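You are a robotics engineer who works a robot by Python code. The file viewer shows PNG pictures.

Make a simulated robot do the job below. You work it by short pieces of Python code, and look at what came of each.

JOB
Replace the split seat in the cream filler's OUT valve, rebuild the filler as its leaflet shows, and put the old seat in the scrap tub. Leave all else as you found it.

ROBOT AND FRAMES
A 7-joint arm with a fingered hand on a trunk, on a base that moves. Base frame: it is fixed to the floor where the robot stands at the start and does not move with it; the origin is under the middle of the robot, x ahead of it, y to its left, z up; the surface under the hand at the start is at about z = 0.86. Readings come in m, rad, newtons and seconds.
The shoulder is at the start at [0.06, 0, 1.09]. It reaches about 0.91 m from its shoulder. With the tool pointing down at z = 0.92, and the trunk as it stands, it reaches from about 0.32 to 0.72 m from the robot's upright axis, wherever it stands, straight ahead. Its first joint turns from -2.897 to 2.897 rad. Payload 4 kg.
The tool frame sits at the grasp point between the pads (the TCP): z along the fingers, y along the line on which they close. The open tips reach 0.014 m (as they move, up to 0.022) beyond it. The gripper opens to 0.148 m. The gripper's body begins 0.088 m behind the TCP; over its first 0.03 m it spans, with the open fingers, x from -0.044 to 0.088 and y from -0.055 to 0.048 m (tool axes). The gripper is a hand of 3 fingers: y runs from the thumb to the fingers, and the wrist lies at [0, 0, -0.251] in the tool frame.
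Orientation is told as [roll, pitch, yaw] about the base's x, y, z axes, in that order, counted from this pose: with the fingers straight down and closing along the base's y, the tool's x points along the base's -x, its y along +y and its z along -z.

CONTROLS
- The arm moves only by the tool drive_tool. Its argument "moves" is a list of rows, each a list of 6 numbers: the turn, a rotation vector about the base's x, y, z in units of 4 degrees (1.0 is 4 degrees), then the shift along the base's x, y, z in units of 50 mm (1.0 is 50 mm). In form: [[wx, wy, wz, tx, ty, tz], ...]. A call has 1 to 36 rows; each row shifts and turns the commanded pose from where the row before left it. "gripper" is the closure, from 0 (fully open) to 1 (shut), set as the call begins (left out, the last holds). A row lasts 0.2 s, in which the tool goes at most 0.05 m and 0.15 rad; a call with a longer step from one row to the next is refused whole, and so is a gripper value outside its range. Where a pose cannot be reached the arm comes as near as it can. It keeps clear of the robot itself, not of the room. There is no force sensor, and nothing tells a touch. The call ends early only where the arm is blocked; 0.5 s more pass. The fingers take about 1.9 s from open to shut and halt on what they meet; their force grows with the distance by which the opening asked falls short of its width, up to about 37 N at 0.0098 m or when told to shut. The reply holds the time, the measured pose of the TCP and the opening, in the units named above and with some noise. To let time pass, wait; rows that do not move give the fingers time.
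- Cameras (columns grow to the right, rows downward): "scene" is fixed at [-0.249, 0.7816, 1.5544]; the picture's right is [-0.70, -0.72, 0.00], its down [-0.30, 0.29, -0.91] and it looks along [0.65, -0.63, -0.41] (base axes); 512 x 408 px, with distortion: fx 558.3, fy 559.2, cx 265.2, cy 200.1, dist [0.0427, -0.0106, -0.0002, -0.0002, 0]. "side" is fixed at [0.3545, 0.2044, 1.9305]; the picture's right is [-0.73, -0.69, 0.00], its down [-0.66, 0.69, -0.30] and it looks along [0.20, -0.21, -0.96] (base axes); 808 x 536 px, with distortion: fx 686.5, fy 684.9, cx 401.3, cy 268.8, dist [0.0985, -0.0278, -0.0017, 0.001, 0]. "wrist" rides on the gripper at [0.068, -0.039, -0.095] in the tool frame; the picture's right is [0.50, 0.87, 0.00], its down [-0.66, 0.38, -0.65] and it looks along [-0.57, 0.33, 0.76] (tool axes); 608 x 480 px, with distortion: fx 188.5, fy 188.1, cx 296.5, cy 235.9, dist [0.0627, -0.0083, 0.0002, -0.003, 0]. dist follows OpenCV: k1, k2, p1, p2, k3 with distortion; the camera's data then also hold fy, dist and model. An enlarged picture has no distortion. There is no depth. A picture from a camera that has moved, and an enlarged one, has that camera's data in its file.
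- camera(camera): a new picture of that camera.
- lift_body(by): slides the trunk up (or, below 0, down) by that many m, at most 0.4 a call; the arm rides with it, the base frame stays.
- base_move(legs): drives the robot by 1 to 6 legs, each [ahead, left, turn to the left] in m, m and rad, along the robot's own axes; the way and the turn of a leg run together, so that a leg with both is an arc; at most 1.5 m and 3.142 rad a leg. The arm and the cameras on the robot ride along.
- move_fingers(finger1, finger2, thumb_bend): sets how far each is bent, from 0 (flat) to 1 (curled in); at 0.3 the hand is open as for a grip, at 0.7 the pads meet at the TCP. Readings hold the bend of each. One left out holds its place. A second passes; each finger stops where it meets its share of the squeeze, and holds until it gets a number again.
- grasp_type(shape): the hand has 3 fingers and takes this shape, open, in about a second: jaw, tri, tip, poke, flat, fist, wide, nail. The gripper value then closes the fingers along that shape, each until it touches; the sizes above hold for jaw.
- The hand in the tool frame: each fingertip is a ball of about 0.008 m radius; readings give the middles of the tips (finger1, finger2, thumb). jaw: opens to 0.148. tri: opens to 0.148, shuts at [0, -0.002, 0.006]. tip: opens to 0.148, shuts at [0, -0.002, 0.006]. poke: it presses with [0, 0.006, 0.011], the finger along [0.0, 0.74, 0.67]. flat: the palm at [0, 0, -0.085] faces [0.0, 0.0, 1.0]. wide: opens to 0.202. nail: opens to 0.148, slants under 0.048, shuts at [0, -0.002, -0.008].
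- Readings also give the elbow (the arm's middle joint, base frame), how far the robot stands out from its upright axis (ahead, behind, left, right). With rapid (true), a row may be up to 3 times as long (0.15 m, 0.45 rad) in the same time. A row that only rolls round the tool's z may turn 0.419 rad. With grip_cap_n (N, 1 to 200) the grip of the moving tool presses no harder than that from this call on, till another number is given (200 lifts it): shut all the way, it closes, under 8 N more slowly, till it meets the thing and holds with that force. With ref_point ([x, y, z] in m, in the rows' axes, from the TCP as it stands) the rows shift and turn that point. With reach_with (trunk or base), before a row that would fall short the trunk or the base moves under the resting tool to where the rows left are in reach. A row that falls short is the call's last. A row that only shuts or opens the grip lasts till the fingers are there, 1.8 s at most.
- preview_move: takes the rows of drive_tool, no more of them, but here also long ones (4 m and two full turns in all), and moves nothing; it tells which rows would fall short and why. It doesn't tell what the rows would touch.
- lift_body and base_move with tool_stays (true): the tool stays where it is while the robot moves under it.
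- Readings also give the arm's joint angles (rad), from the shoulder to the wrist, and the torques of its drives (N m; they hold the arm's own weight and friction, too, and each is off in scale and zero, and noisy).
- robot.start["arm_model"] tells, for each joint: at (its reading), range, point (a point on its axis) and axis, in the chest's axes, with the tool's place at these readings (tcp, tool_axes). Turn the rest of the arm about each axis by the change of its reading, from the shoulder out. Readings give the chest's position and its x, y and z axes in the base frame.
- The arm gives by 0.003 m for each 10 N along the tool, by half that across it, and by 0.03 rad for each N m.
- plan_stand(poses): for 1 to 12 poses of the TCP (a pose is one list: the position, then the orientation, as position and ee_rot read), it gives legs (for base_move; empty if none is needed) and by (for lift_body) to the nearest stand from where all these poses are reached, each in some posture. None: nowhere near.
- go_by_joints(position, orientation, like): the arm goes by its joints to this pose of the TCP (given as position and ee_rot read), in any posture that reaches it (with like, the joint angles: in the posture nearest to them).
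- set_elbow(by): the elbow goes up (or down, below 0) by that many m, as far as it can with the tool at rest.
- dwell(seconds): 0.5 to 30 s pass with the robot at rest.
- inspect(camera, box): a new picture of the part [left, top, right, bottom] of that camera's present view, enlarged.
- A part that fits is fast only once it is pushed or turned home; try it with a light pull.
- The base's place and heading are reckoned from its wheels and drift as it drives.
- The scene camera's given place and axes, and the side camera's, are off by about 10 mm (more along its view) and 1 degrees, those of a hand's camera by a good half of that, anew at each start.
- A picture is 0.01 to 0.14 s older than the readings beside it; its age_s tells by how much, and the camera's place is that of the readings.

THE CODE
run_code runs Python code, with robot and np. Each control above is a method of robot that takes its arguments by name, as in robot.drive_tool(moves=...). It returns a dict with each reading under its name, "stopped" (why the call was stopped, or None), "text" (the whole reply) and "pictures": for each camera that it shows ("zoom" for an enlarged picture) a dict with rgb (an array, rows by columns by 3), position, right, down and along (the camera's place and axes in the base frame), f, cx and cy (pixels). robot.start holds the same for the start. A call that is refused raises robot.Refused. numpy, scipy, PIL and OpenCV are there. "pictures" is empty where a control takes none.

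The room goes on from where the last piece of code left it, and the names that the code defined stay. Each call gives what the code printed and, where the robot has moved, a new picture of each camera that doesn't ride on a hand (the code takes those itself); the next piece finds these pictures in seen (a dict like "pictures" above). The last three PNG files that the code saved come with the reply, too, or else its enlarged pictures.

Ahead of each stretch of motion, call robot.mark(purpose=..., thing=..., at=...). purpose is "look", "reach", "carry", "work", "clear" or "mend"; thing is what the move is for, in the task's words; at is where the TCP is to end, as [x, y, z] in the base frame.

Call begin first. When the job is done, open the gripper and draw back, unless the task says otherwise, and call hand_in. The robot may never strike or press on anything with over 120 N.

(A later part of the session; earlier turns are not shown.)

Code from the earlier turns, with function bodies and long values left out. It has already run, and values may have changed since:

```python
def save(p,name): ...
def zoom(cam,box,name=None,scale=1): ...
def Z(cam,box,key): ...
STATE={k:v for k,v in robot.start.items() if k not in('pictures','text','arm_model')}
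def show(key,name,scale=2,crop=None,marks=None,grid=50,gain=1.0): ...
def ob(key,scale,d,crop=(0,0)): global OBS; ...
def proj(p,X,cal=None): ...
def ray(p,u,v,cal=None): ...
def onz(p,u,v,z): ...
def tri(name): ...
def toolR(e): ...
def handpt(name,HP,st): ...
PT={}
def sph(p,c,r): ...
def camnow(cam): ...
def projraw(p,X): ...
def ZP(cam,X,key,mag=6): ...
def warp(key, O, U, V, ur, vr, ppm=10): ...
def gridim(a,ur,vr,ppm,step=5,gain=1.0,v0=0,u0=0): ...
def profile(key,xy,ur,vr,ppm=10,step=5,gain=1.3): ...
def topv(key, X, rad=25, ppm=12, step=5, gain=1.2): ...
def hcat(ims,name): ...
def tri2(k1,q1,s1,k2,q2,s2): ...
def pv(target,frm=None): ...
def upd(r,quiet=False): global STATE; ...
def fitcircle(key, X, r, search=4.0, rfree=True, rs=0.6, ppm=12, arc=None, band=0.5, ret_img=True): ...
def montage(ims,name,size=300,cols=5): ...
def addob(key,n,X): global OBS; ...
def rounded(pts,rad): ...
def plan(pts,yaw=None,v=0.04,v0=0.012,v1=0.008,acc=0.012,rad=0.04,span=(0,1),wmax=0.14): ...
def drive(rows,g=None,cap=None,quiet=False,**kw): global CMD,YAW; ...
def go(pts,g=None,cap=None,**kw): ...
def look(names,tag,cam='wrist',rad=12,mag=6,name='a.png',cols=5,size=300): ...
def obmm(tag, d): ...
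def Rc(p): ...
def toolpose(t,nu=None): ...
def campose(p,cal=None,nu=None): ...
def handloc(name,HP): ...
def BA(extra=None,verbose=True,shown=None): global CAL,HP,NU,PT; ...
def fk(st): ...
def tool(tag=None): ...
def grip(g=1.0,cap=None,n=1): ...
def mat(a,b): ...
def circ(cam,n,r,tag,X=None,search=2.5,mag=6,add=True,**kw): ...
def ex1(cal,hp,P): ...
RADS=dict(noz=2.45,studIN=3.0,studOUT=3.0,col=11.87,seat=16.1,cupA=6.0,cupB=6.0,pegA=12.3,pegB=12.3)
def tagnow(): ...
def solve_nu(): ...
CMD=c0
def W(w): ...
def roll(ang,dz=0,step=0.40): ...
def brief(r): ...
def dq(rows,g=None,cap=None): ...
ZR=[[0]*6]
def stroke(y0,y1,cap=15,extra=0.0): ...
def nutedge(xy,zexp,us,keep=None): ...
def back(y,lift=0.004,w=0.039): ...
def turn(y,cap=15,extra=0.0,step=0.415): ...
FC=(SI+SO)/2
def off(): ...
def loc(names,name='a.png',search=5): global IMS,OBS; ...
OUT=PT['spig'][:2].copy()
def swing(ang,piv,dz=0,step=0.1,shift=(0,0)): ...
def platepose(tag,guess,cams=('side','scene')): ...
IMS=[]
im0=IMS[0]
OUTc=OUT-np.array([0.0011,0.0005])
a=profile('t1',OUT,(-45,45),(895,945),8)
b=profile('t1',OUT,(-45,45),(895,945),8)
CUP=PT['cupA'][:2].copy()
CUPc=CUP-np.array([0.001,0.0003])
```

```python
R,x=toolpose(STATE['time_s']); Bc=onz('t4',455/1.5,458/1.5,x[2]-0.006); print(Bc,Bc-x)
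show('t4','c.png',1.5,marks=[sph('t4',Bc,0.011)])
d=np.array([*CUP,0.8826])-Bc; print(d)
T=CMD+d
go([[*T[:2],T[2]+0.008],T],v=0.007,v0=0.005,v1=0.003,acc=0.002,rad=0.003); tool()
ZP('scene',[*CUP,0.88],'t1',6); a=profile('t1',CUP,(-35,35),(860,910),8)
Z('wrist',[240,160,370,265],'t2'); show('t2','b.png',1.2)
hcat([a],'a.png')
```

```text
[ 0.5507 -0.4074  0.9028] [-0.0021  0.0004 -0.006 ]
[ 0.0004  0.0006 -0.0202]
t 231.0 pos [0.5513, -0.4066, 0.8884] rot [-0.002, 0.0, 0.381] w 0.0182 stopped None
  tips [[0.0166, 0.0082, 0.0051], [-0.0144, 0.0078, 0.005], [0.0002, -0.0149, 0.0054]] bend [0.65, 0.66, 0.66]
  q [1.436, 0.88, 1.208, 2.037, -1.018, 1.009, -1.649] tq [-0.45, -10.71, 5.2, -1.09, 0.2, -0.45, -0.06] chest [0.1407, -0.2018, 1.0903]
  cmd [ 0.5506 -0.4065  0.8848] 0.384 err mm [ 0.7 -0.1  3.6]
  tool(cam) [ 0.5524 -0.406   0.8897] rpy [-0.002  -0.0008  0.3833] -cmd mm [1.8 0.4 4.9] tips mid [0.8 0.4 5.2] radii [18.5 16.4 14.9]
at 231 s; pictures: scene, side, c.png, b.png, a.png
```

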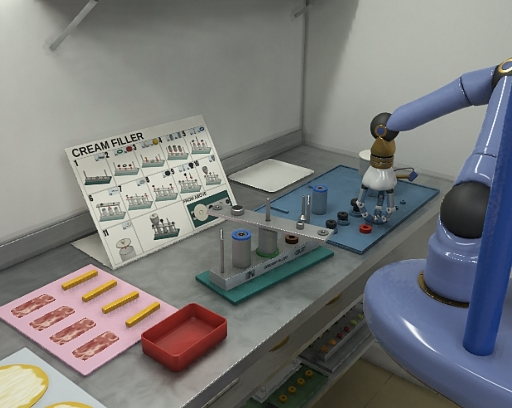

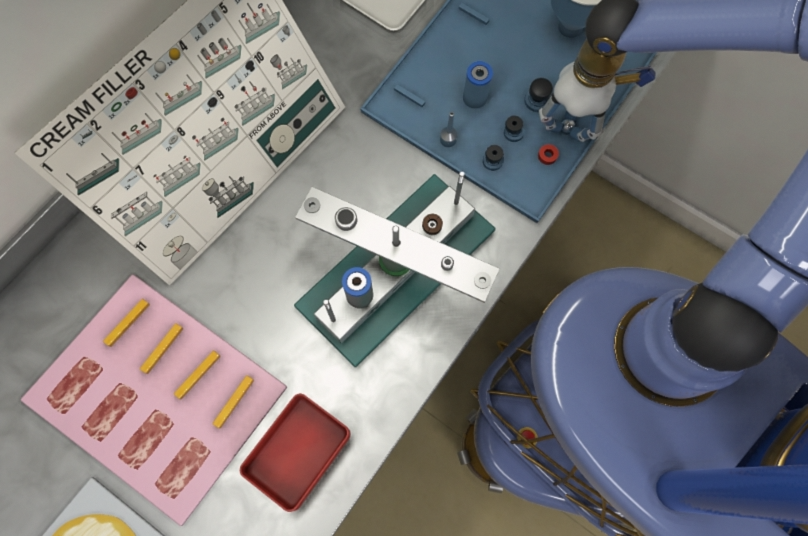

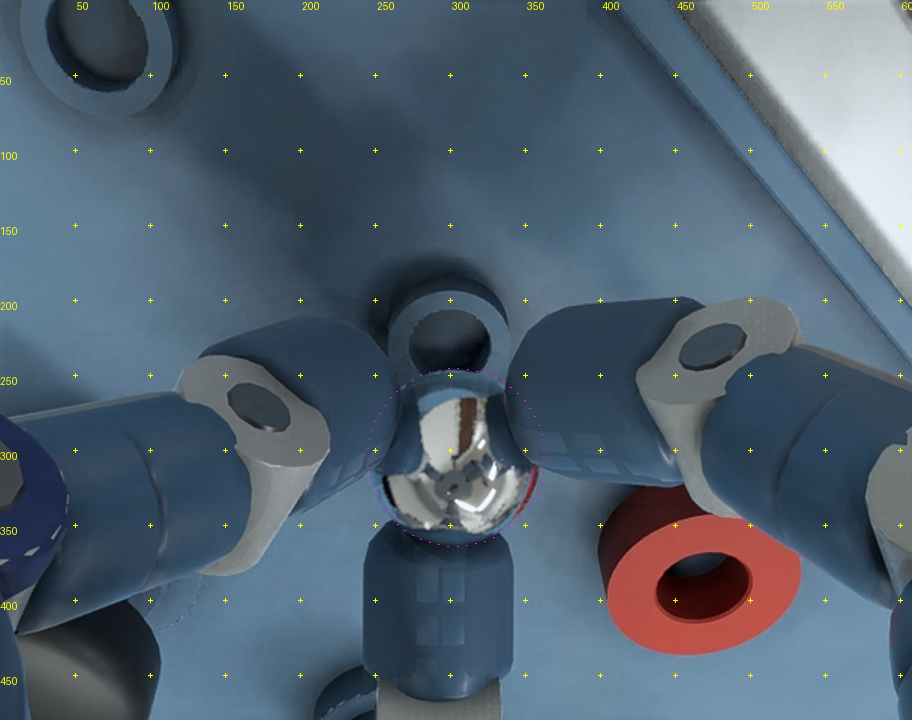

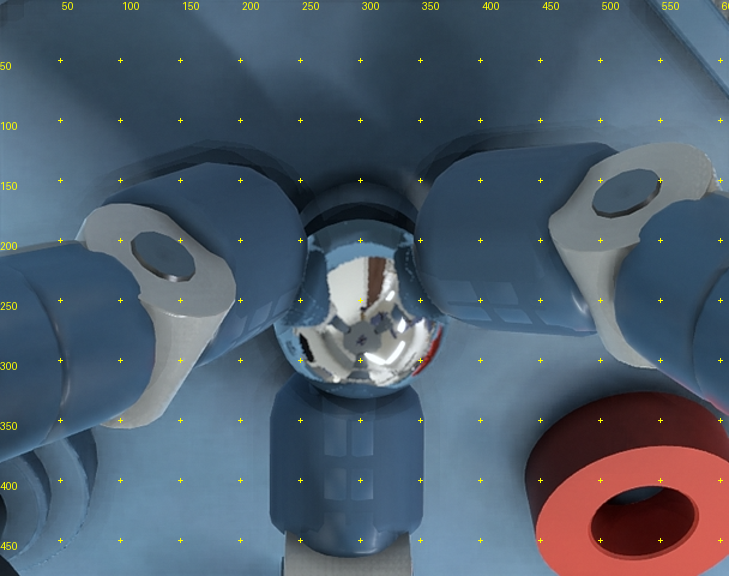

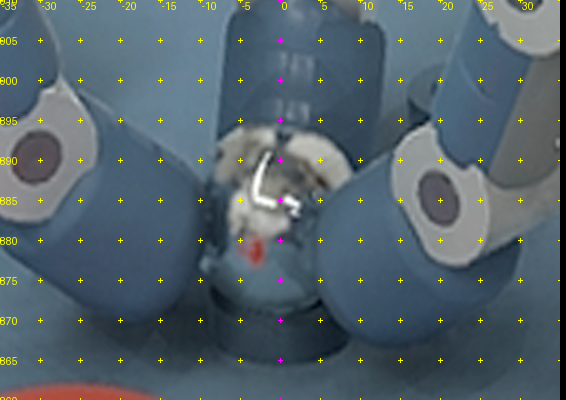

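```python
robot.mark(purpose='clear',thing='valve ball',at=[*CUP,0.95])
grip(W(0.046),n=3); tool()
ZP('scene',[*CUP,0.88],'t1',6); a=profile('t1',CUP,(-35,35),(860,910),8)
robot.mark(purpose='reach',thing='old seat',at=[*OUT,0.923])
go([[*CMD[:2],0.96],[0.56,-0.25,1.045],[*OUTc,1.06],[*OUTc,0.945]],v=0.035,rad=[0.03,0.06,0.022]); tool()
x=loc(['oseat','studOUT'],search=3,name='b.png')
ZP('scene',[*CUP,0.88],'t1',6); b=profile('t1',CUP,(-35,35),(860,910),8); hcat([a,b],'a.png')
Z('wrist',[150,60,450,300],'t2'); show('t2','c.png',1.6)
```

```text
t 232.8 pos [0.5511, -0.4058, 0.8875] rot [-0.002, 0.0, 0.381] w 0.048 stopped None
  tips [[0.0269, 0.0166, 0.006], [-0.0277, 0.0162, 0.005], [0.0005, -0.0315, 0.0054]] bend [0.57, 0.58, 0.57]
  q [1.435, 0.88, 1.204, 2.039, -1.019, 1.007, -1.646] tq [0.17, -12.59, 5.84, -2.62, -0.08, -0.05, -0.05] chest [0.1411, -0.2017, 1.0902]
  cmd [ 0.5506 -0.4065  0.8848] 0.384 err mm [0.5 0.7 2.7]
  tool(cam) [ 0.5535 -0.4068  0.8894] rpy [-0.003  -0.0005  0.3832] -cmd mm [ 3.  -0.4  4.7] tips mid [-0.1  0.4  5.5] radii [31.6 32.1 31.5]
t 236.5 pos [0.5879, -0.1107, 0.9468] rot [-0.002, 0.002, 0.381] w 0.048 stopped None
  tips [[0.0269, 0.0166, 0.006], [-0.0277, 0.0162, 0.005], [0.0005, -0.0315, 0.0054]] bend [0.58, 0.58, 0.57]
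  q [0.707, 0.644, 1.204, 2.026, -0.733, 0.995, -1.082] tq [0.38, -11.06, 4.71, -3.38, -0.07, -0.09, -0.04] chest [0.1412, -0.2016, 1.0899]
  cmd [ 0.587 -0.111  0.945] 0.384 err mm [0.9 0.3 1.8]
  tool(cam) [ 0.5891 -0.1108  0.9472] rpy [-0.001   0.0033  0.3828] -cmd mm [2.1 0.2 2.2] tips mid [-0.1  0.4  5.5] radii [31.6 32.1 31.5]
   oseat d mm [-1.35 -0.99] r 15.76 inl 0.92
   studOUT d mm [-2.75 -0.51] r 2.82 inl 0.73
  TRUE [ 0.5899 -0.1106  0.9488] rpy [-0.001   0.0035  0.383 ] -cmd mm [2.97 0.47 3.77] nu [-0.1  0.1  0.1  0.9  0.2  1.5] res [ 0.1  0.1 -0.1  0.2]
at 237 s; pictures: scene, side, b.png, a.png, c.png
```

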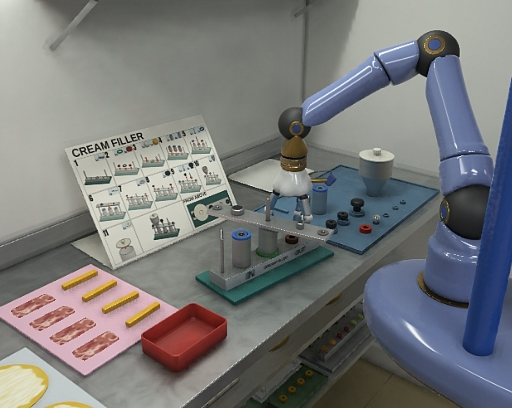

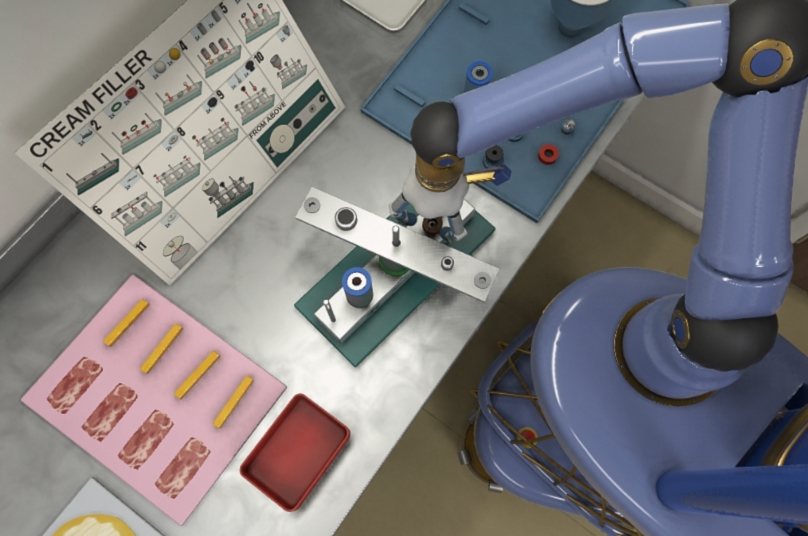

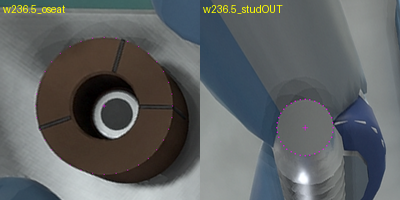

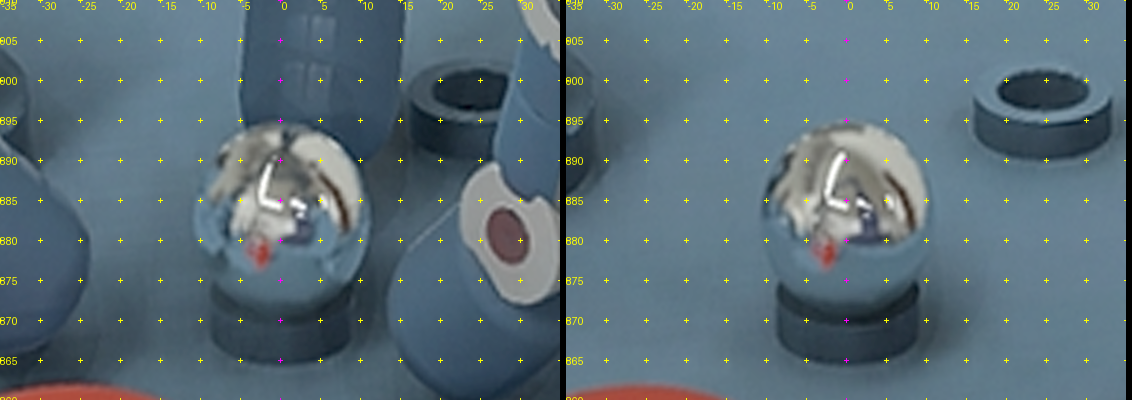

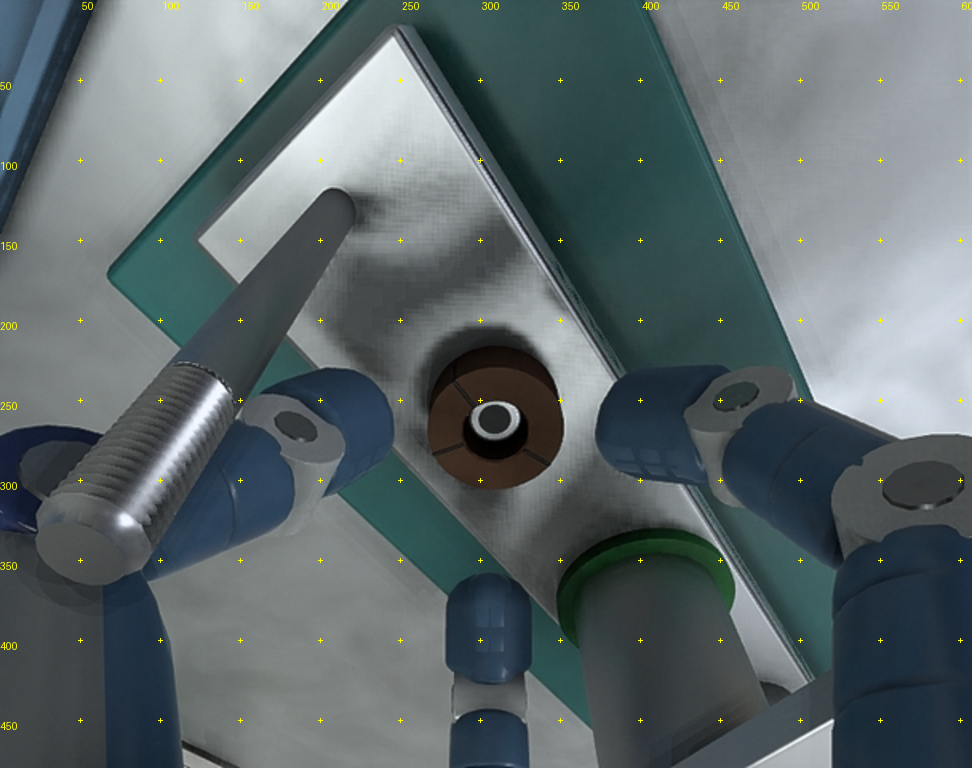

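```python
def rel(target,k=1.0):
    return CMD+k*(np.array(target)-toolpose(STATE['time_s'])[1])
T=rel([*OUT,0.9232]); print(T)
robot.mark(purpose='reach',thing='old seat',at=[*OUT,0.923])
go([[*T[:2],T[2]+0.012],T],v=0.01,v0=0.008,v1=0.004,acc=0.003,rad=0.004); tool()
x=loc(['oseat'],search=3,name=None)
grip(1.0,20,n=3); tool()
ZP('scene',[*OUT,0.925],'t1',6); a=profile('t1',OUT,(-45,45),(895,945),8)
Z('wrist',[240,160,370,265],'t2'); show('t2','b.png',1.2)
robot.mark(purpose='work',thing='old seat (pull off)',at=[*OUT,0.945])
go([[*T[:2],T[2]+0.022]],v=0.006,v0=0.003,v1=0.006,acc=0.002); tool()
ZP('scene',[*OUT,0.925],'t1',6); b=profile('t1',OUT,(-45,45),(895,945),8); hcat([a,b],'a.png')
Z('wrist',[240,130,370,265],'t4'); show('t4','c.png',1.5)
```

```text
[ 0.5851 -0.111   0.9194]
t 237.6 pos [0.5864, -0.1107, 0.9206] rot [-0.002, 0.0, 0.381] w 0.048 stopped None
  tips [[0.0269, 0.0166, 0.006], [-0.0277, 0.0162, 0.005], [0.0005, -0.0315, 0.0054]] bend [0.58, 0.58, 0.57]
  q [0.667, 0.672, 1.145, 2.059, -0.785, 0.934, -1.04] tq [-0.07, -11.25, 4.59, -2.83, -0.04, -0.1, -0.04] chest [0.1412, -0.2016, 1.0899]
  cmd [ 0.5851 -0.111   0.9194] 0.384 err mm [1.3 0.3 1.2]
  tool(cam) [ 0.5864 -0.1101  0.9216] rpy [-0.0017 -0.001   0.3819] -cmd mm [1.3 0.9 2.2] tips mid [-0.1  0.4  5.5] radii [31.6 32.1 31.5]
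   oseat d mm [-0.8  -0.05] r 15.79 inl 0.96
  TRUE [ 0.5871 -0.1102  0.9218] rpy [-0.0017 -0.001   0.3819] -cmd mm [1.98 0.85 2.39] nu [-0.  -0.   0.   0.7 -0.1  0.2] res [-0.1  0.1]
t 239.4 pos [0.5863, -0.1106, 0.9209] rot [-0.002, 0.0, 0.381] w 0.0286 stopped None
  tips [[0.0173, 0.0096, 0.0056], [-0.0194, 0.011, 0.0055], [-0.0002, -0.0209, 0.0043]] bend [0.64, 0.63, 0.62]
  q [0.667, 0.672, 1.145, 2.059, -0.785, 0.934, -1.04] tq [0.16, -11.2, 4.56, -3.35, -0.02, -0.07, -0.06] chest [0.1411, -0.2016, 1.0898]
  cmd [ 0.5851 -0.111   0.9194] 0.384 err mm [1.2 0.4 1.5]
  tool(cam) [ 0.5864 -0.1101  0.9218] rpy [-0.0016 -0.0015  0.382 ] -cmd mm [1.3 1.  2.4] tips mid [-0.8 -0.1  5.1] radii [19.8 22.3 20.9]
t 240.8 pos [0.5846, -0.1111, 0.9444] rot [-0.002, 0.0, 0.381] w 0.0287 stopped None
  tips [[0.0173, 0.0096, 0.0056], [-0.0194, 0.011, 0.0055], [-0.0002, -0.0209, 0.0043]] bend [0.64, 0.63, 0.62]
  q [0.716, 0.649, 1.215, 2.042, -0.749, 0.988, -1.065] tq [0.17, -10.83, 4.42, -3.96, -0.01, 0.08, -0.09] chest [0.141, -0.2014, 1.0896]
  cmd [ 0.5851 -0.111   0.9414] 0.384 err mm [-0.5 -0.1  3. ]
  tool(cam) [ 0.5853 -0.1115  0.9437] rpy [-0.0027  0.0004  0.3825] -cmd mm [ 0.2 -0.5  2.2] tips mid [-0.8 -0.1  5.1] radii [19.8 22.3 20.9]
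at 241 s; pictures: scene, side, b.png, a.png, c.png
```

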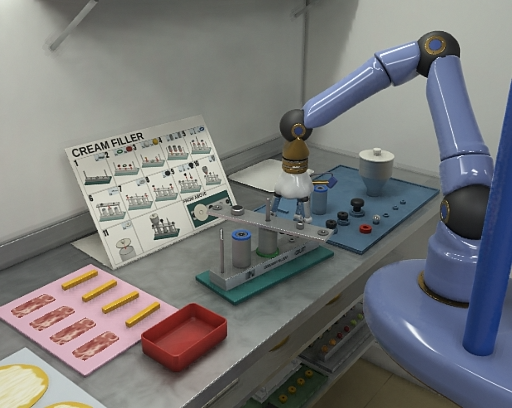

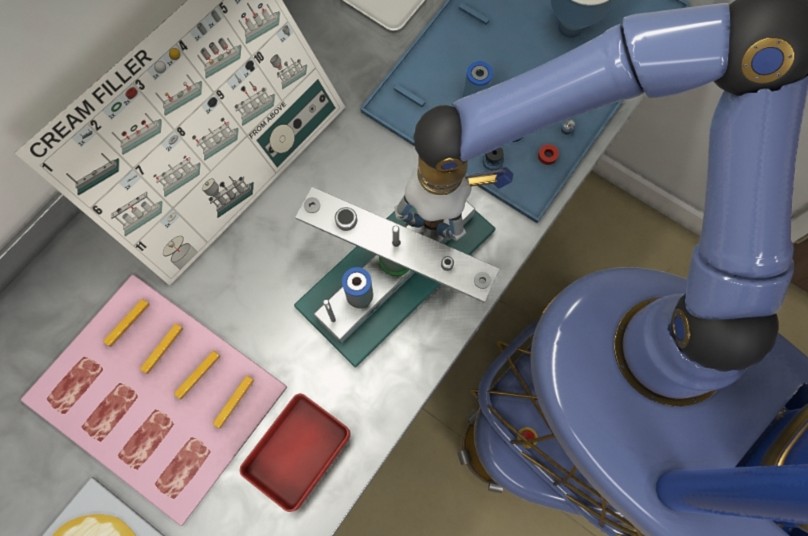

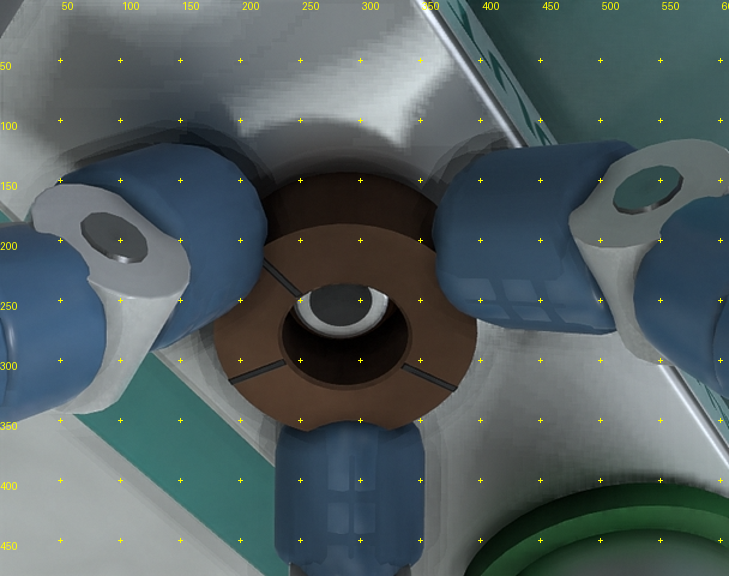

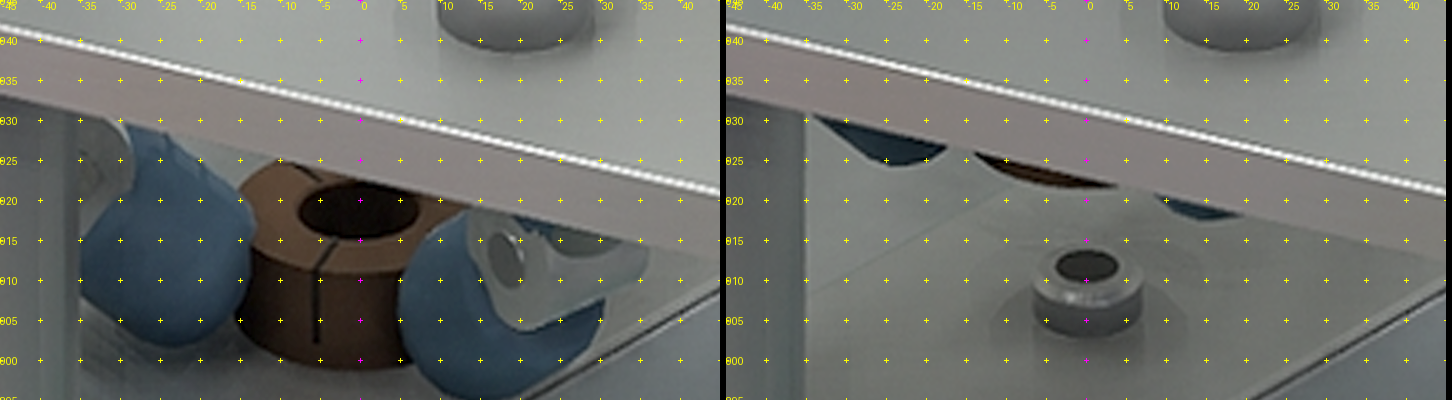

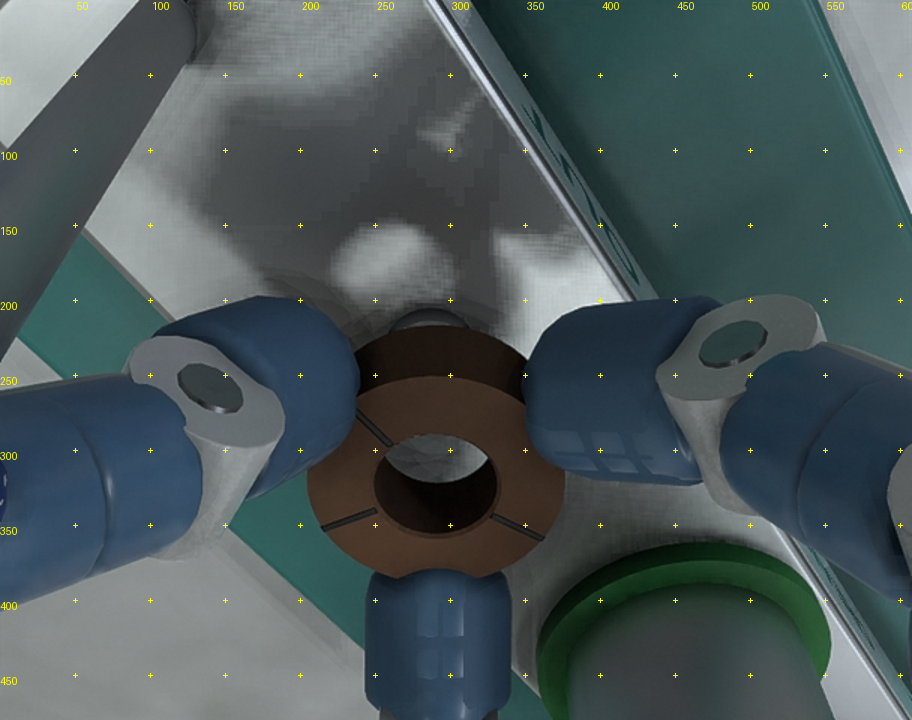

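```python
POS=mat(0.055,0.042); POSc=POS-np.array([0.0015,0.0]); print(POS)
robot.mark(purpose='carry',thing='old seat',at=[*POS,0.884])
go([[*CMD[:2],1.055],[*(POSc+[0.005,0.02]),1.045],[*POSc,0.95],[*POSc,0.8815]],v=0.035,v0=0.01,v1=0.004,acc=0.007,rad=[0.022,0.05,0.03]); tool()
ZP('scene',[*POS,0.88],'t1',6); a=profile('t1',POS,(-35,35),(855,905),8)
robot.mark(purpose='clear',thing='old seat',at=[*POS,0.91])
grip(W(0.046),n=2); tool()
SE=PT['seat'][:2].copy(); SEc=SE-np.array([0.002,0.0])
robot.mark(purpose='reach',thing='new seat',at=[*SE,0.884])
go([[*POSc,0.918],[*SEc,0.918],[*SEc,0.902]],v=0.02,v1=0.006,acc=0.006,rad=[0.018,0.014]); tool()
x=loc(['seat','cupB'],search=3,name='b.png')
ZP('scene',[*POS,0.88],'t1',6); b=profile('t1',POS,(-35,35),(855,905),8); hcat([a,b],'a.png')
IMS=[]; PT['nip']=np.array([*OUT,0.9118]); RADS['nip']=3.9
circ('side','nip',3.9,'sd10',rs=0.3,search=1.5,ppm=20); circ('scene','nip',3.9,'sc10',rs=0.3,search=2,ppm=20); print(tri('nip')); montage(IMS,'c.png',250)
```

```text
[ 0.5352 -0.2787]
t 244.4 pos [0.5344, -0.279, 0.8833] rot [0.002, -0.001, 0.379] w 0.0281 stopped None
  tips [[0.0171, 0.0106, 0.0054], [-0.0191, 0.012, 0.0049], [0.0001, -0.0188, 0.004]] bend [0.64, 0.63, 0.63]
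  q [1.222, 0.717, 1.201, 2.269, -0.96, 0.841, -1.318] tq [-0.08, -10.54, 4.6, -2.36, -0.09, -0.03, -0.07] chest [0.1411, -0.2017, 1.0895]
  cmd [ 0.5337 -0.2787  0.8815] 0.384 err mm [ 0.7 -0.3  1.8]
  tool(cam) [ 0.5351 -0.2776  0.8836] rpy [0.0032 0.003  0.3822] -cmd mm [1.4 1.1 2.1] tips mid [-0.6  1.3  4.8] radii [20.1 22.6 18.8]
t 245.8 pos [0.5345, -0.2789, 0.8835] rot [0.0, -0.001, 0.381] w 0.0466 stopped None
  tips [[0.0273, 0.0148, 0.006], [-0.026, 0.0151, 0.0056], [-0.0009, -0.0308, 0.0062]] bend [0.58, 0.58, 0.57]
  q [1.222, 0.716, 1.201, 2.269, -0.96, 0.841, -1.318] tq [0.18, -10.19, 4.43, -2.49, -0.08, -0.02, -0.03] chest [0.1411, -0.2016, 1.0895]
  cmd [ 0.5337 -0.2787  0.8815] 0.384 err mm [ 0.8 -0.2  2. ]
  tool(cam) [ 0.5351 -0.2775  0.8839] rpy [0.0021 0.0027 0.3827] -cmd mm [1.4 1.1 2.4] tips mid [ 0.1 -0.3  5.9] radii [31.1 30.1 30.8]
t 247.8 pos [0.5411, -0.3487, 0.9043] rot [0.002, -0.001, 0.381] w 0.0466 stopped None
  tips [[0.0273, 0.0148, 0.006], [-0.026, 0.0151, 0.0056], [-0.0009, -0.0308, 0.0062]] bend [0.58, 0.58, 0.57]
  q [1.384, 0.74, 1.232, 2.157, -0.909, 0.934, -1.56] tq [-0.03, -11.11, 4.96, -2.4, -0.08, -0.09, -0.03] chest [0.1411, -0.2016, 1.0895]
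  cmd [ 0.5402 -0.3475  0.902 ] 0.384 err mm [ 0.9 -1.2  2.3]
  tool(cam) [ 0.5415 -0.347   0.9058] rpy [0.0028 0.0043 0.3836] -cmd mm [1.3 0.5 3.8] tips mid [ 0.1 -0.3  5.9] radii [31.1 30.1 30.8]
   seat d mm [-0.91  1.18] r 16.03 inl 0.97
   cupB d mm [-0.94  0.82] r 6.04 inl 1.0
  TRUE [ 0.5425 -0.3479  0.9055] rpy [0.0027 0.0042 0.3839] -cmd mm [ 2.31 -0.4   3.52] nu [-0.1 -0.1  0.2  1.  -0.9 -0.3] res [-0.2 -0.2 -0.1  0.1]
sd10nip [ 0.588  -0.1105  0.9118] d mm [-0.04  0.06] r 3.87 inl 1.0
sc10nip [ 0.5878 -0.1106  0.9118] d mm [-0.27 -0.01] r 3.9 inl 0.97
(array([ 0.588 , -0.1106,  0.9117]), [np.float64(0.1), np.float64(0.1)])
at 248 s; pictures: scene, side, b.png, a.png, c.png
```

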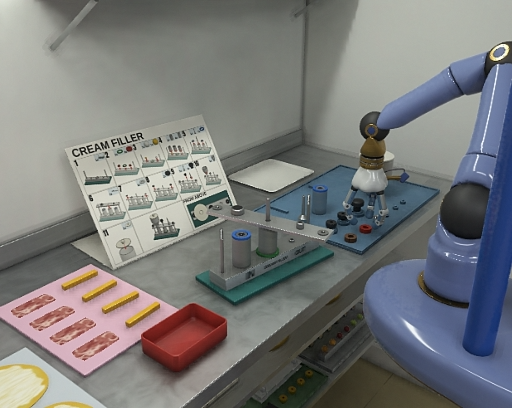

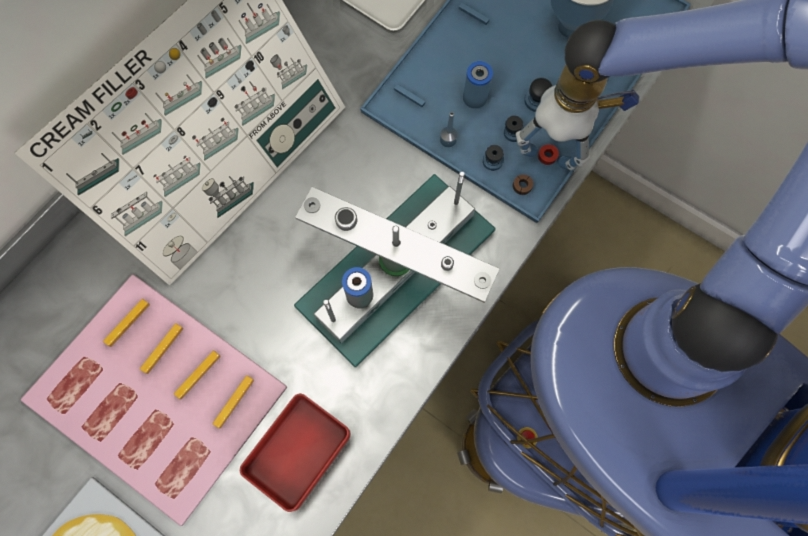

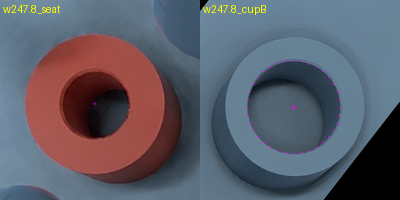

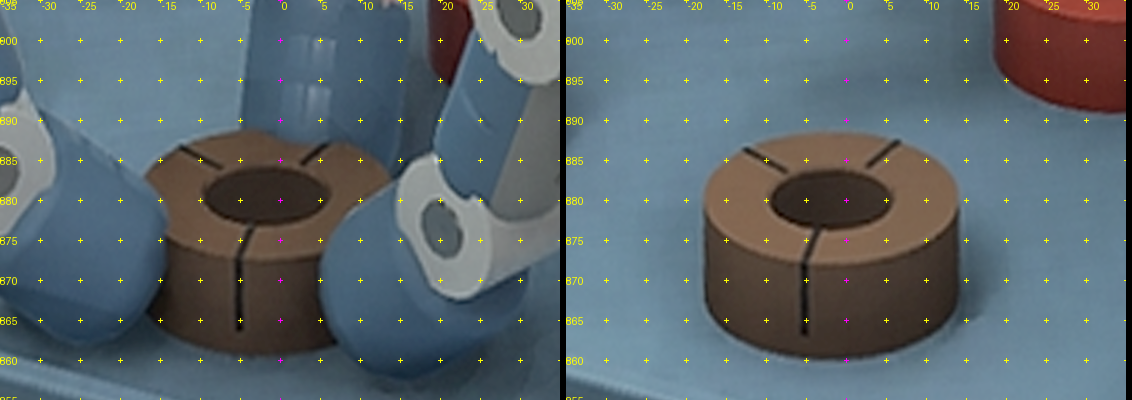

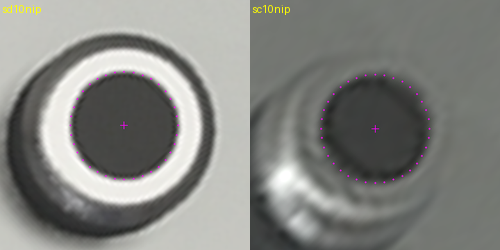

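```python
PT['nip']=np.array([0.5880,-0.1105,0.9117])
T=rel([*SE,0.8848])
robot.mark(purpose='reach',thing='new seat',at=[*SE,0.885])
go([T],v=0.008,v0=0.006,v1=0.004,acc=0.003,yaw=np.radians(36),span=(0,0.5),g=W(0.042)); tool()
grip(1.0,20,n=3); tool()
ZP('scene',[*SE,0.88],'t1',6); a=profile('t1',SE,(-35,35),(855,905),8)
robot.mark(purpose='carry',thing='new seat',at=[*OUT,0.923])
OUTc=OUT-np.array([0.0018,0.0003])
go([[*T[:2],0.96],[0.565,-0.22,1.05],[*OUTc,1.06],[*OUTc,0.9345]],yaw=np.radians(22),v=0.035,v0=0.008,v1=0.004,acc=0.007,rad=[0.03,0.05,0.022],span=(0.1,0.5)); tool()
ZP('scene',[*OUT,0.925],'t1',6); b=profile('t1',OUT,(-35,35),(895,945),8); hcat([a,b],'a.png')
Z('wrist',[240,130,370,265],'t4'); show('t4','c.png',1.5)
```

```text
t 249.2 pos [0.5403, -0.3481, 0.8846] rot [0.004, 0.001, 0.622] w 0.0409 stopped None
  tips [[0.0247, 0.0138, 0.0063], [-0.0248, 0.0143, 0.0059], [0.0005, -0.0289, 0.0061]] bend [0.59, 0.59, 0.59]
  q [1.374, 0.82, 1.222, 2.169, -1.016, 0.939, -1.723] tq [0.42, -11.43, 5.16, -2.22, -0.09, -0.13, -0.03] chest [0.141, -0.2017, 1.0902]
  cmd [ 0.5399 -0.3471  0.8813] 0.628 err mm [ 0.4 -1.   3.3]
  tool(cam) [ 0.5415 -0.3468  0.8835] rpy [0.0034 0.0031 0.6213] -cmd mm [1.6 0.3 2.2] tips mid [ 0.1 -0.3  6.1] radii [28.3 28.6 28.9]
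t 250.8 pos [0.5402, -0.3482, 0.8846] rot [0.004, 0.003, 0.622] w 0.0268 stopped None
  tips [[0.0173, 0.0108, 0.0056], [-0.0184, 0.0108, 0.005], [0.0007, -0.0194, 0.0046]] bend [0.63, 0.63, 0.63]
  q [1.374, 0.82, 1.222, 2.171, -1.016, 0.939, -1.723] tq [-0.01, -11.37, 5.33, -2.53, -0.06, -0.03, -0.07] chest [0.1411, -0.2017, 1.0902]
  cmd [ 0.5399 -0.3471  0.8813] 0.628 err mm [ 0.3 -1.1  3.3]
  tool(cam) [ 0.5414 -0.347   0.8835] rpy [0.0033 0.0036 0.621 ] -cmd mm [1.5 0.2 2.2] tips mid [-0.1  0.7  5.1] radii [20.4 21.3 19.4]
t 254.9 pos [0.586, -0.1102, 0.9365] rot [-0.001, -0.001, 0.383] w 0.0269 stopped None
  tips [[0.0184, 0.0107, 0.0049], [-0.0181, 0.0103, 0.0046], [0.0007, -0.0194, 0.0046]] bend [0.64, 0.63, 0.63]
  q [0.679, 0.639, 1.161, 2.04, -0.731, 0.958, -1.084] tq [-0.32, -10.51, 4.14, -3.53, -0.14, -0.11, -0.01] chest [0.1411, -0.2016, 1.0898]
  cmd [ 0.5863 -0.1108  0.9345] 0.384 err mm [-0.3  0.6  2. ]
  tool(cam) [ 0.588  -0.1099  0.9377] rpy [0.0006 0.0018 0.384 ] -cmd mm [1.7 1.  3.2] tips mid [0.3 0.5 4.7] radii [21.3 20.8 19.4]
at 255 s; pictures: scene, side, a.png, c.png
```

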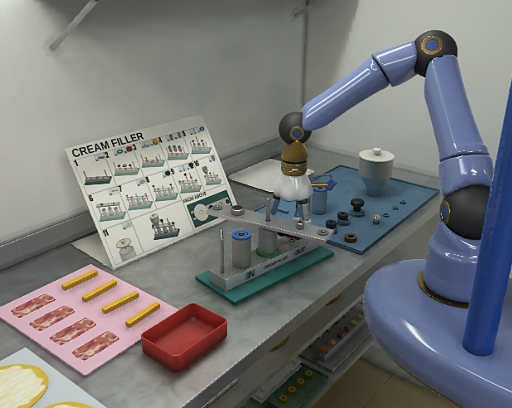

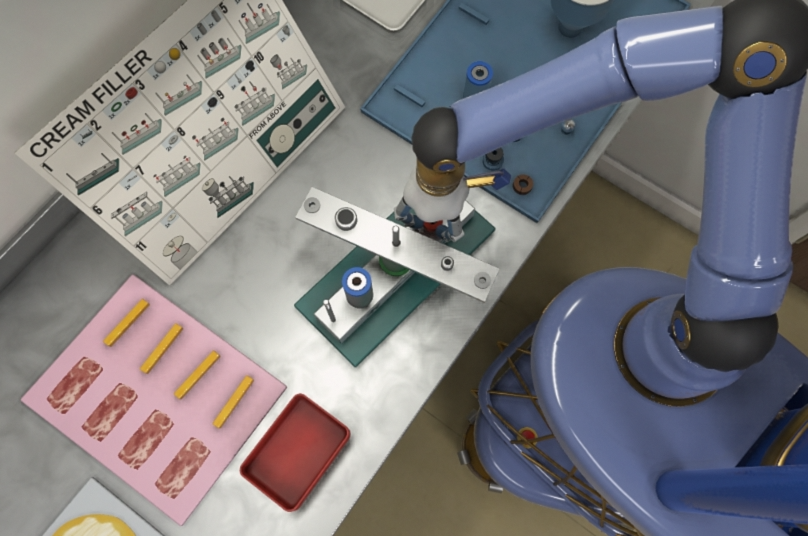

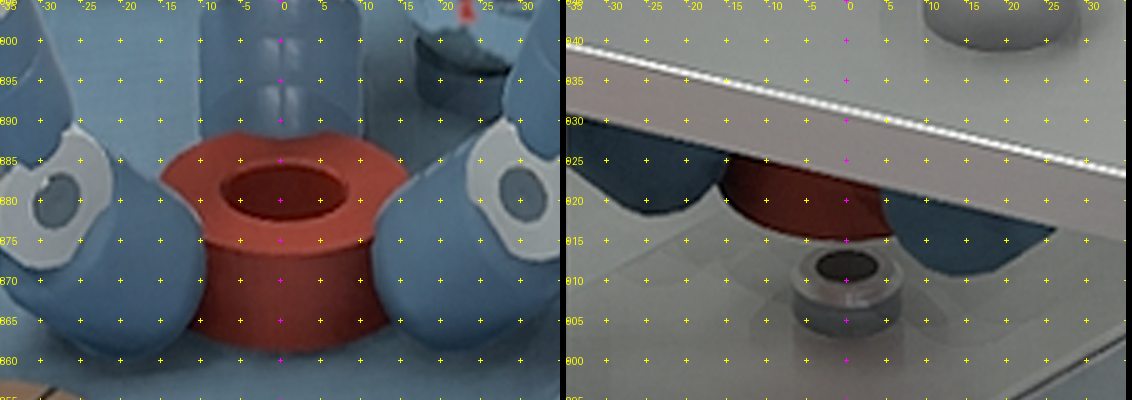

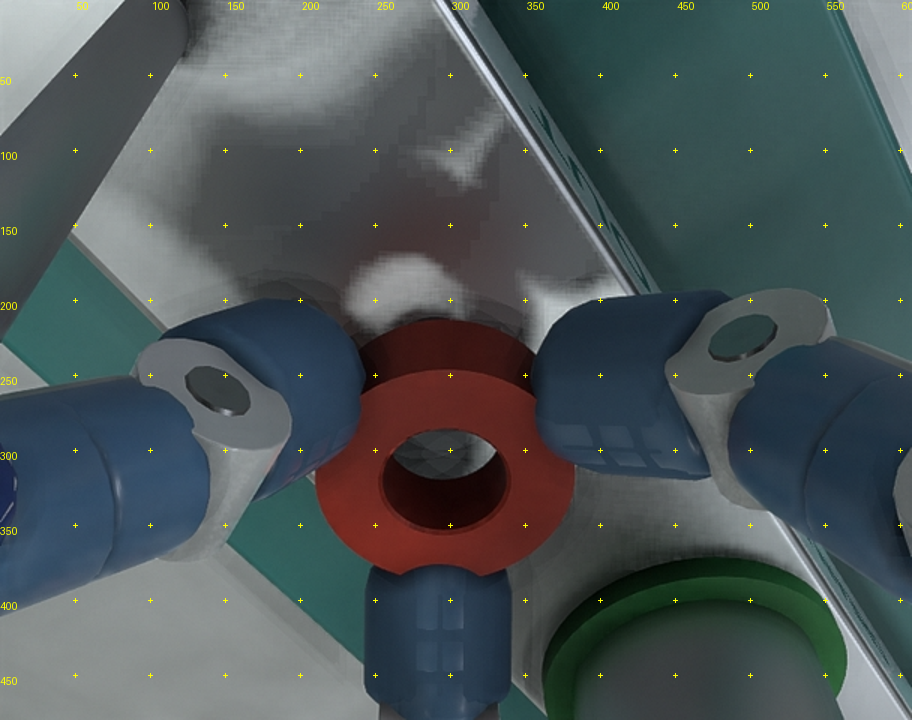

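```python
def circ3(C,r,n=72,arc=(0,360)):
    th=np.radians(np.linspace(arc[0],arc[1],n)); return np.asarray(C)+r*np.stack([np.cos(th),np.sin(th),0*th],1)
ZP('side',[*OUT,0.93],'t3',6)
zb=0.9231
show('t3','b.png',4,crop=(310,190,500,350),marks=[proj('t3',circ3([*OUT,zb],0.016)),proj('t3',circ3([*OUT,zb+0.012],0.016))],gain=1.4)
show('t1','a.png',5,crop=(180,160,330,270),marks=[proj('t1',circ3([*OUT,zb],0.016))],gain=1.4)
C,R,inl,im=fitcircle('t4',[*OUT,0.935],16,search=3,rs=0.5); print(C,R,inl,(C[:2]-OUT)*1000)
```

```text
[ 0.5878 -0.1092  0.935 ] 15.936068297959977 0.7222222222222222 [-0.216   1.3333]
at 255 s; pictures: b.png, a.png
```

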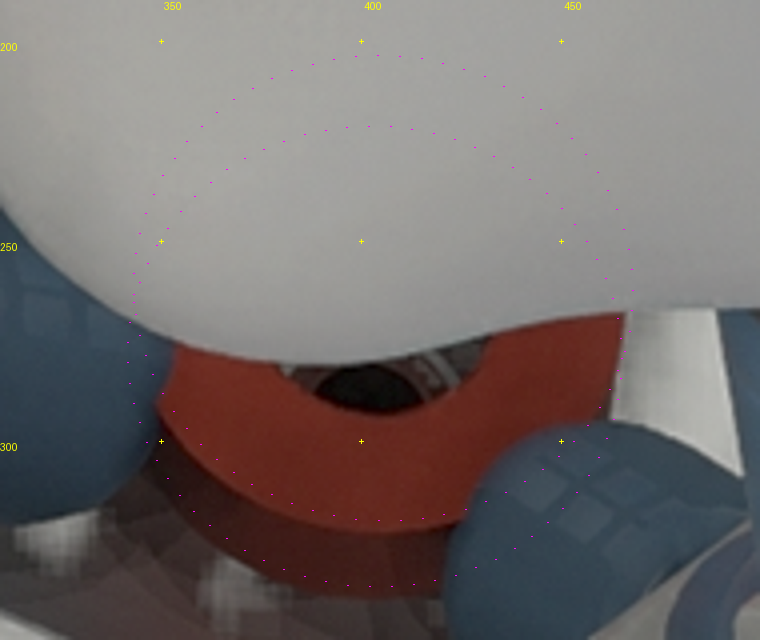

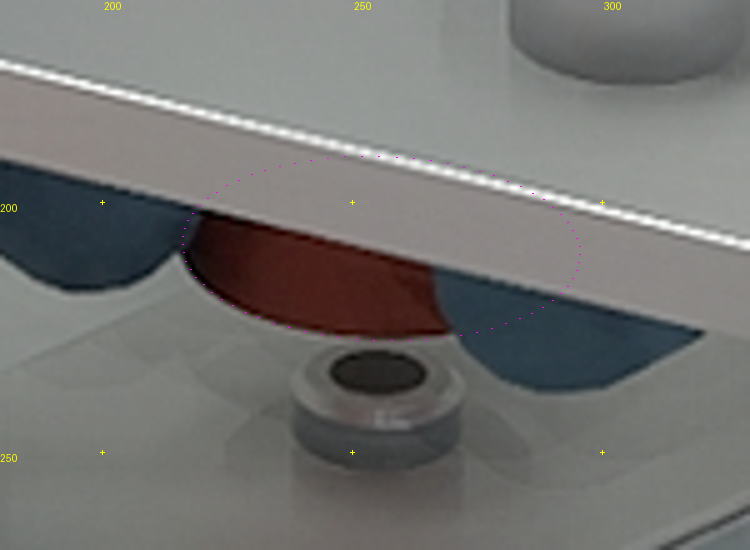

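```python
T=CMD+np.array([0.0005,-0.0007,-0.0205])
robot.mark(purpose='work',thing='new seat (press home)',at=[*OUT,0.921])
go([[*T[:2],CMD[2]-0.004],T],v=0.005,v0=0.004,v1=0.002,acc=0.001,rad=0.002); tool()
ZP('scene',[*OUT,0.915],'t1',6); b=profile('t1',OUT,(-35,35),(890,935),12); hcat([b],'a.png')
Z('wrist',[240,160,370,265],'t2'); show('t2','b.png',1.2)
```

```text
t 256.2 pos [0.587, -0.1117, 0.9211] rot [-0.003, -0.003, 0.381] w 0.0275 stopped None
  tips [[0.0184, 0.0107, 0.0049], [-0.0182, 0.0107, 0.0051], [0.0007, -0.0194, 0.0046]] bend [0.64, 0.64, 0.63]
  q [0.648, 0.663, 1.115, 2.053, -0.77, 0.92, -1.058] tq [-0.91, -7.71, 1.95, -0.32, 0.12, -0.32, -0.02] chest [0.1398, -0.2011, 1.0909]
  cmd [ 0.5868 -0.1115  0.914 ] 0.384 err mm [ 0.2 -0.2  7.1]
  tool(cam) [ 0.5885 -0.1116  0.9206] rpy [-0.0027  0.0001  0.3819] -cmd mm [ 1.7 -0.1  6.6] tips mid [0.3 0.7 4.9] radii [21.3 21.1 19.4]
at 256 s; pictures: scene, side, a.png, b.png
```

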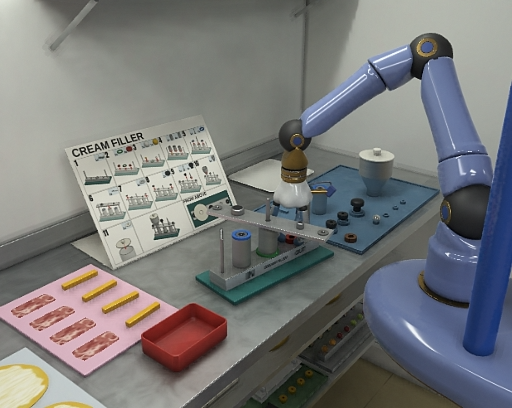

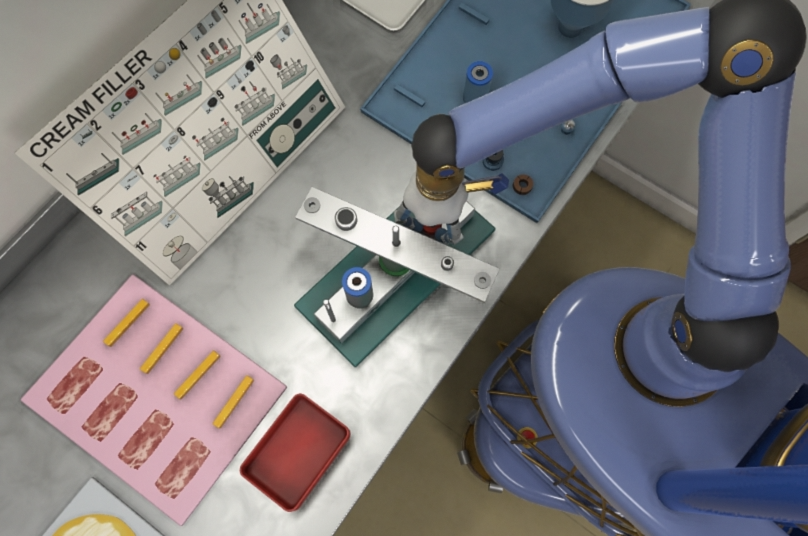

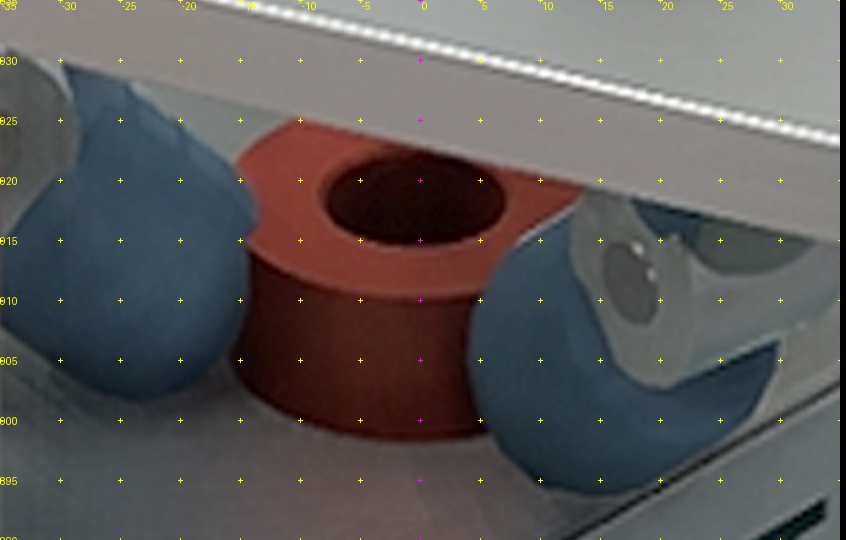

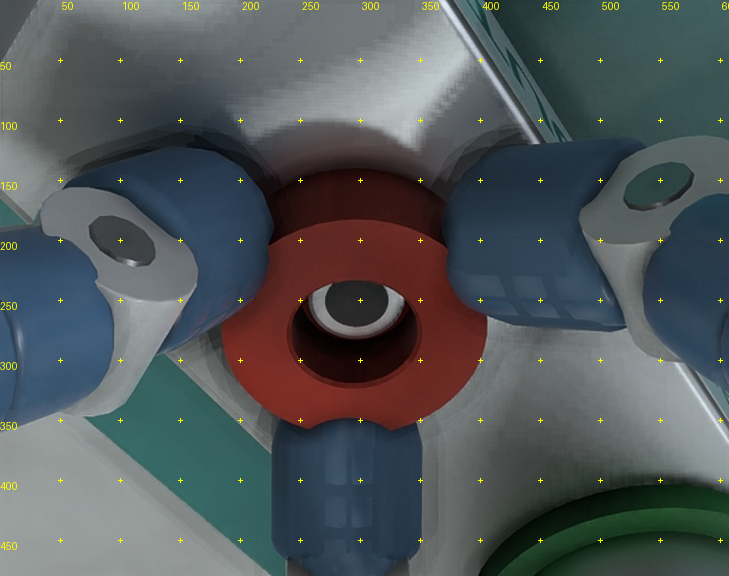

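```python
robot.mark(purpose='clear',thing='new seat',at=[*OUT,1.05])
drive([[0,0,0,0,0,0.0035/0.05]]+ZR*3,g=W(0.042)); tool()
CUPc=CUP-np.array([0.0022,0.0])
robot.mark(purpose='reach',thing='valve ball',at=[*CUP,0.8886])
go([[*CMD[:2],1.055],[0.56,-0.25,1.045],[*CUPc,0.96],[*CUPc,0.908]],v=0.035,v0=0.01,v1=0.006,acc=0.008,rad=[0.022,0.06,0.03],g=W(0.038)); tool()
x=loc(['cupB'],search=3,name=None)
IMS=[]; C=circ('side','oseat',16,'sd11',add=False,rs=0.3); 
ZP('scene',[*OUT,0.915],'t1',6); b=profile('t1',OUT,(-35,35),(890,935),8); hcat([b,IMS[0][1]],'a.png')
Z('wrist',[240,130,370,265],'t4'); show('t4','c.png',1.5,marks=[sph('t4',[*CUP,0.8826],0.011)])
```

```text
t 257.5 pos [0.5867, -0.1112, 0.9215] rot [-0.001, -0.001, 0.383] w 0.0467 stopped None
  tips [[0.0261, 0.0148, 0.0046], [-0.0264, 0.0155, 0.0053], [-0.0007, -0.0313, 0.0055]] bend [0.58, 0.58, 0.57]
  q [0.649, 0.661, 1.119, 2.053, -0.764, 0.923, -1.061] tq [0.32, -10.29, 3.67, -2.63, -0.07, 0.0, -0.06] chest [0.1402, -0.2009, 1.0906]
  cmd [ 0.5868 -0.1115  0.9175] 0.384 err mm [-0.1  0.3  4. ]
  tool(cam) [ 0.589  -0.1115  0.9216] rpy [0.0012 0.0009 0.3822] -cmd mm [2.3 0.1 4.1] tips mid [-0.3 -0.3  5.1] radii [30.  30.6 31.3]
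t 261.4 pos [0.549, -0.4068, 0.9106] rot [0.001, -0.001, 0.383] w 0.0392 stopped None
  tips [[0.0227, 0.014, 0.005], [-0.0232, 0.0125, 0.006], [0.0008, -0.0274, 0.0059]] bend [0.6, 0.6, 0.59]
  q [1.449, 0.798, 1.21, 2.026, -0.913, 1.007, -1.721] tq [0.26, -12.25, 5.76, -2.69, -0.09, -0.13, -0.05] chest [0.142, -0.2004, 1.0905]
  cmd [ 0.5489 -0.4068  0.908 ] 0.384 err mm [0.1 0.  2.6]
  tool(cam) [ 0.5505 -0.4071  0.9108] rpy [-0.0002  0.0037  0.3833] -cmd mm [ 1.5 -0.2  2.8] tips mid [ 0.1 -0.3  5.6] radii [26.7 26.4 27.4]
   cupB d mm [-1.22  0.63] r 5.96 inl 1.0
  TRUE [ 0.5515 -0.4077  0.9112] rpy [-0.0004  0.0036  0.3834] -cmd mm [ 2.56 -0.87  3.19] nu [-0.1 -0.1  0.1  1.1 -0.6  0.3] res [-0.2  0.1]
sd11oseat [ 0.5906 -0.1077  0.9182] d mm [2.51 2.82] r 15.75 inl 0.32
at 261 s; pictures: scene, side, a.png, c.png
```

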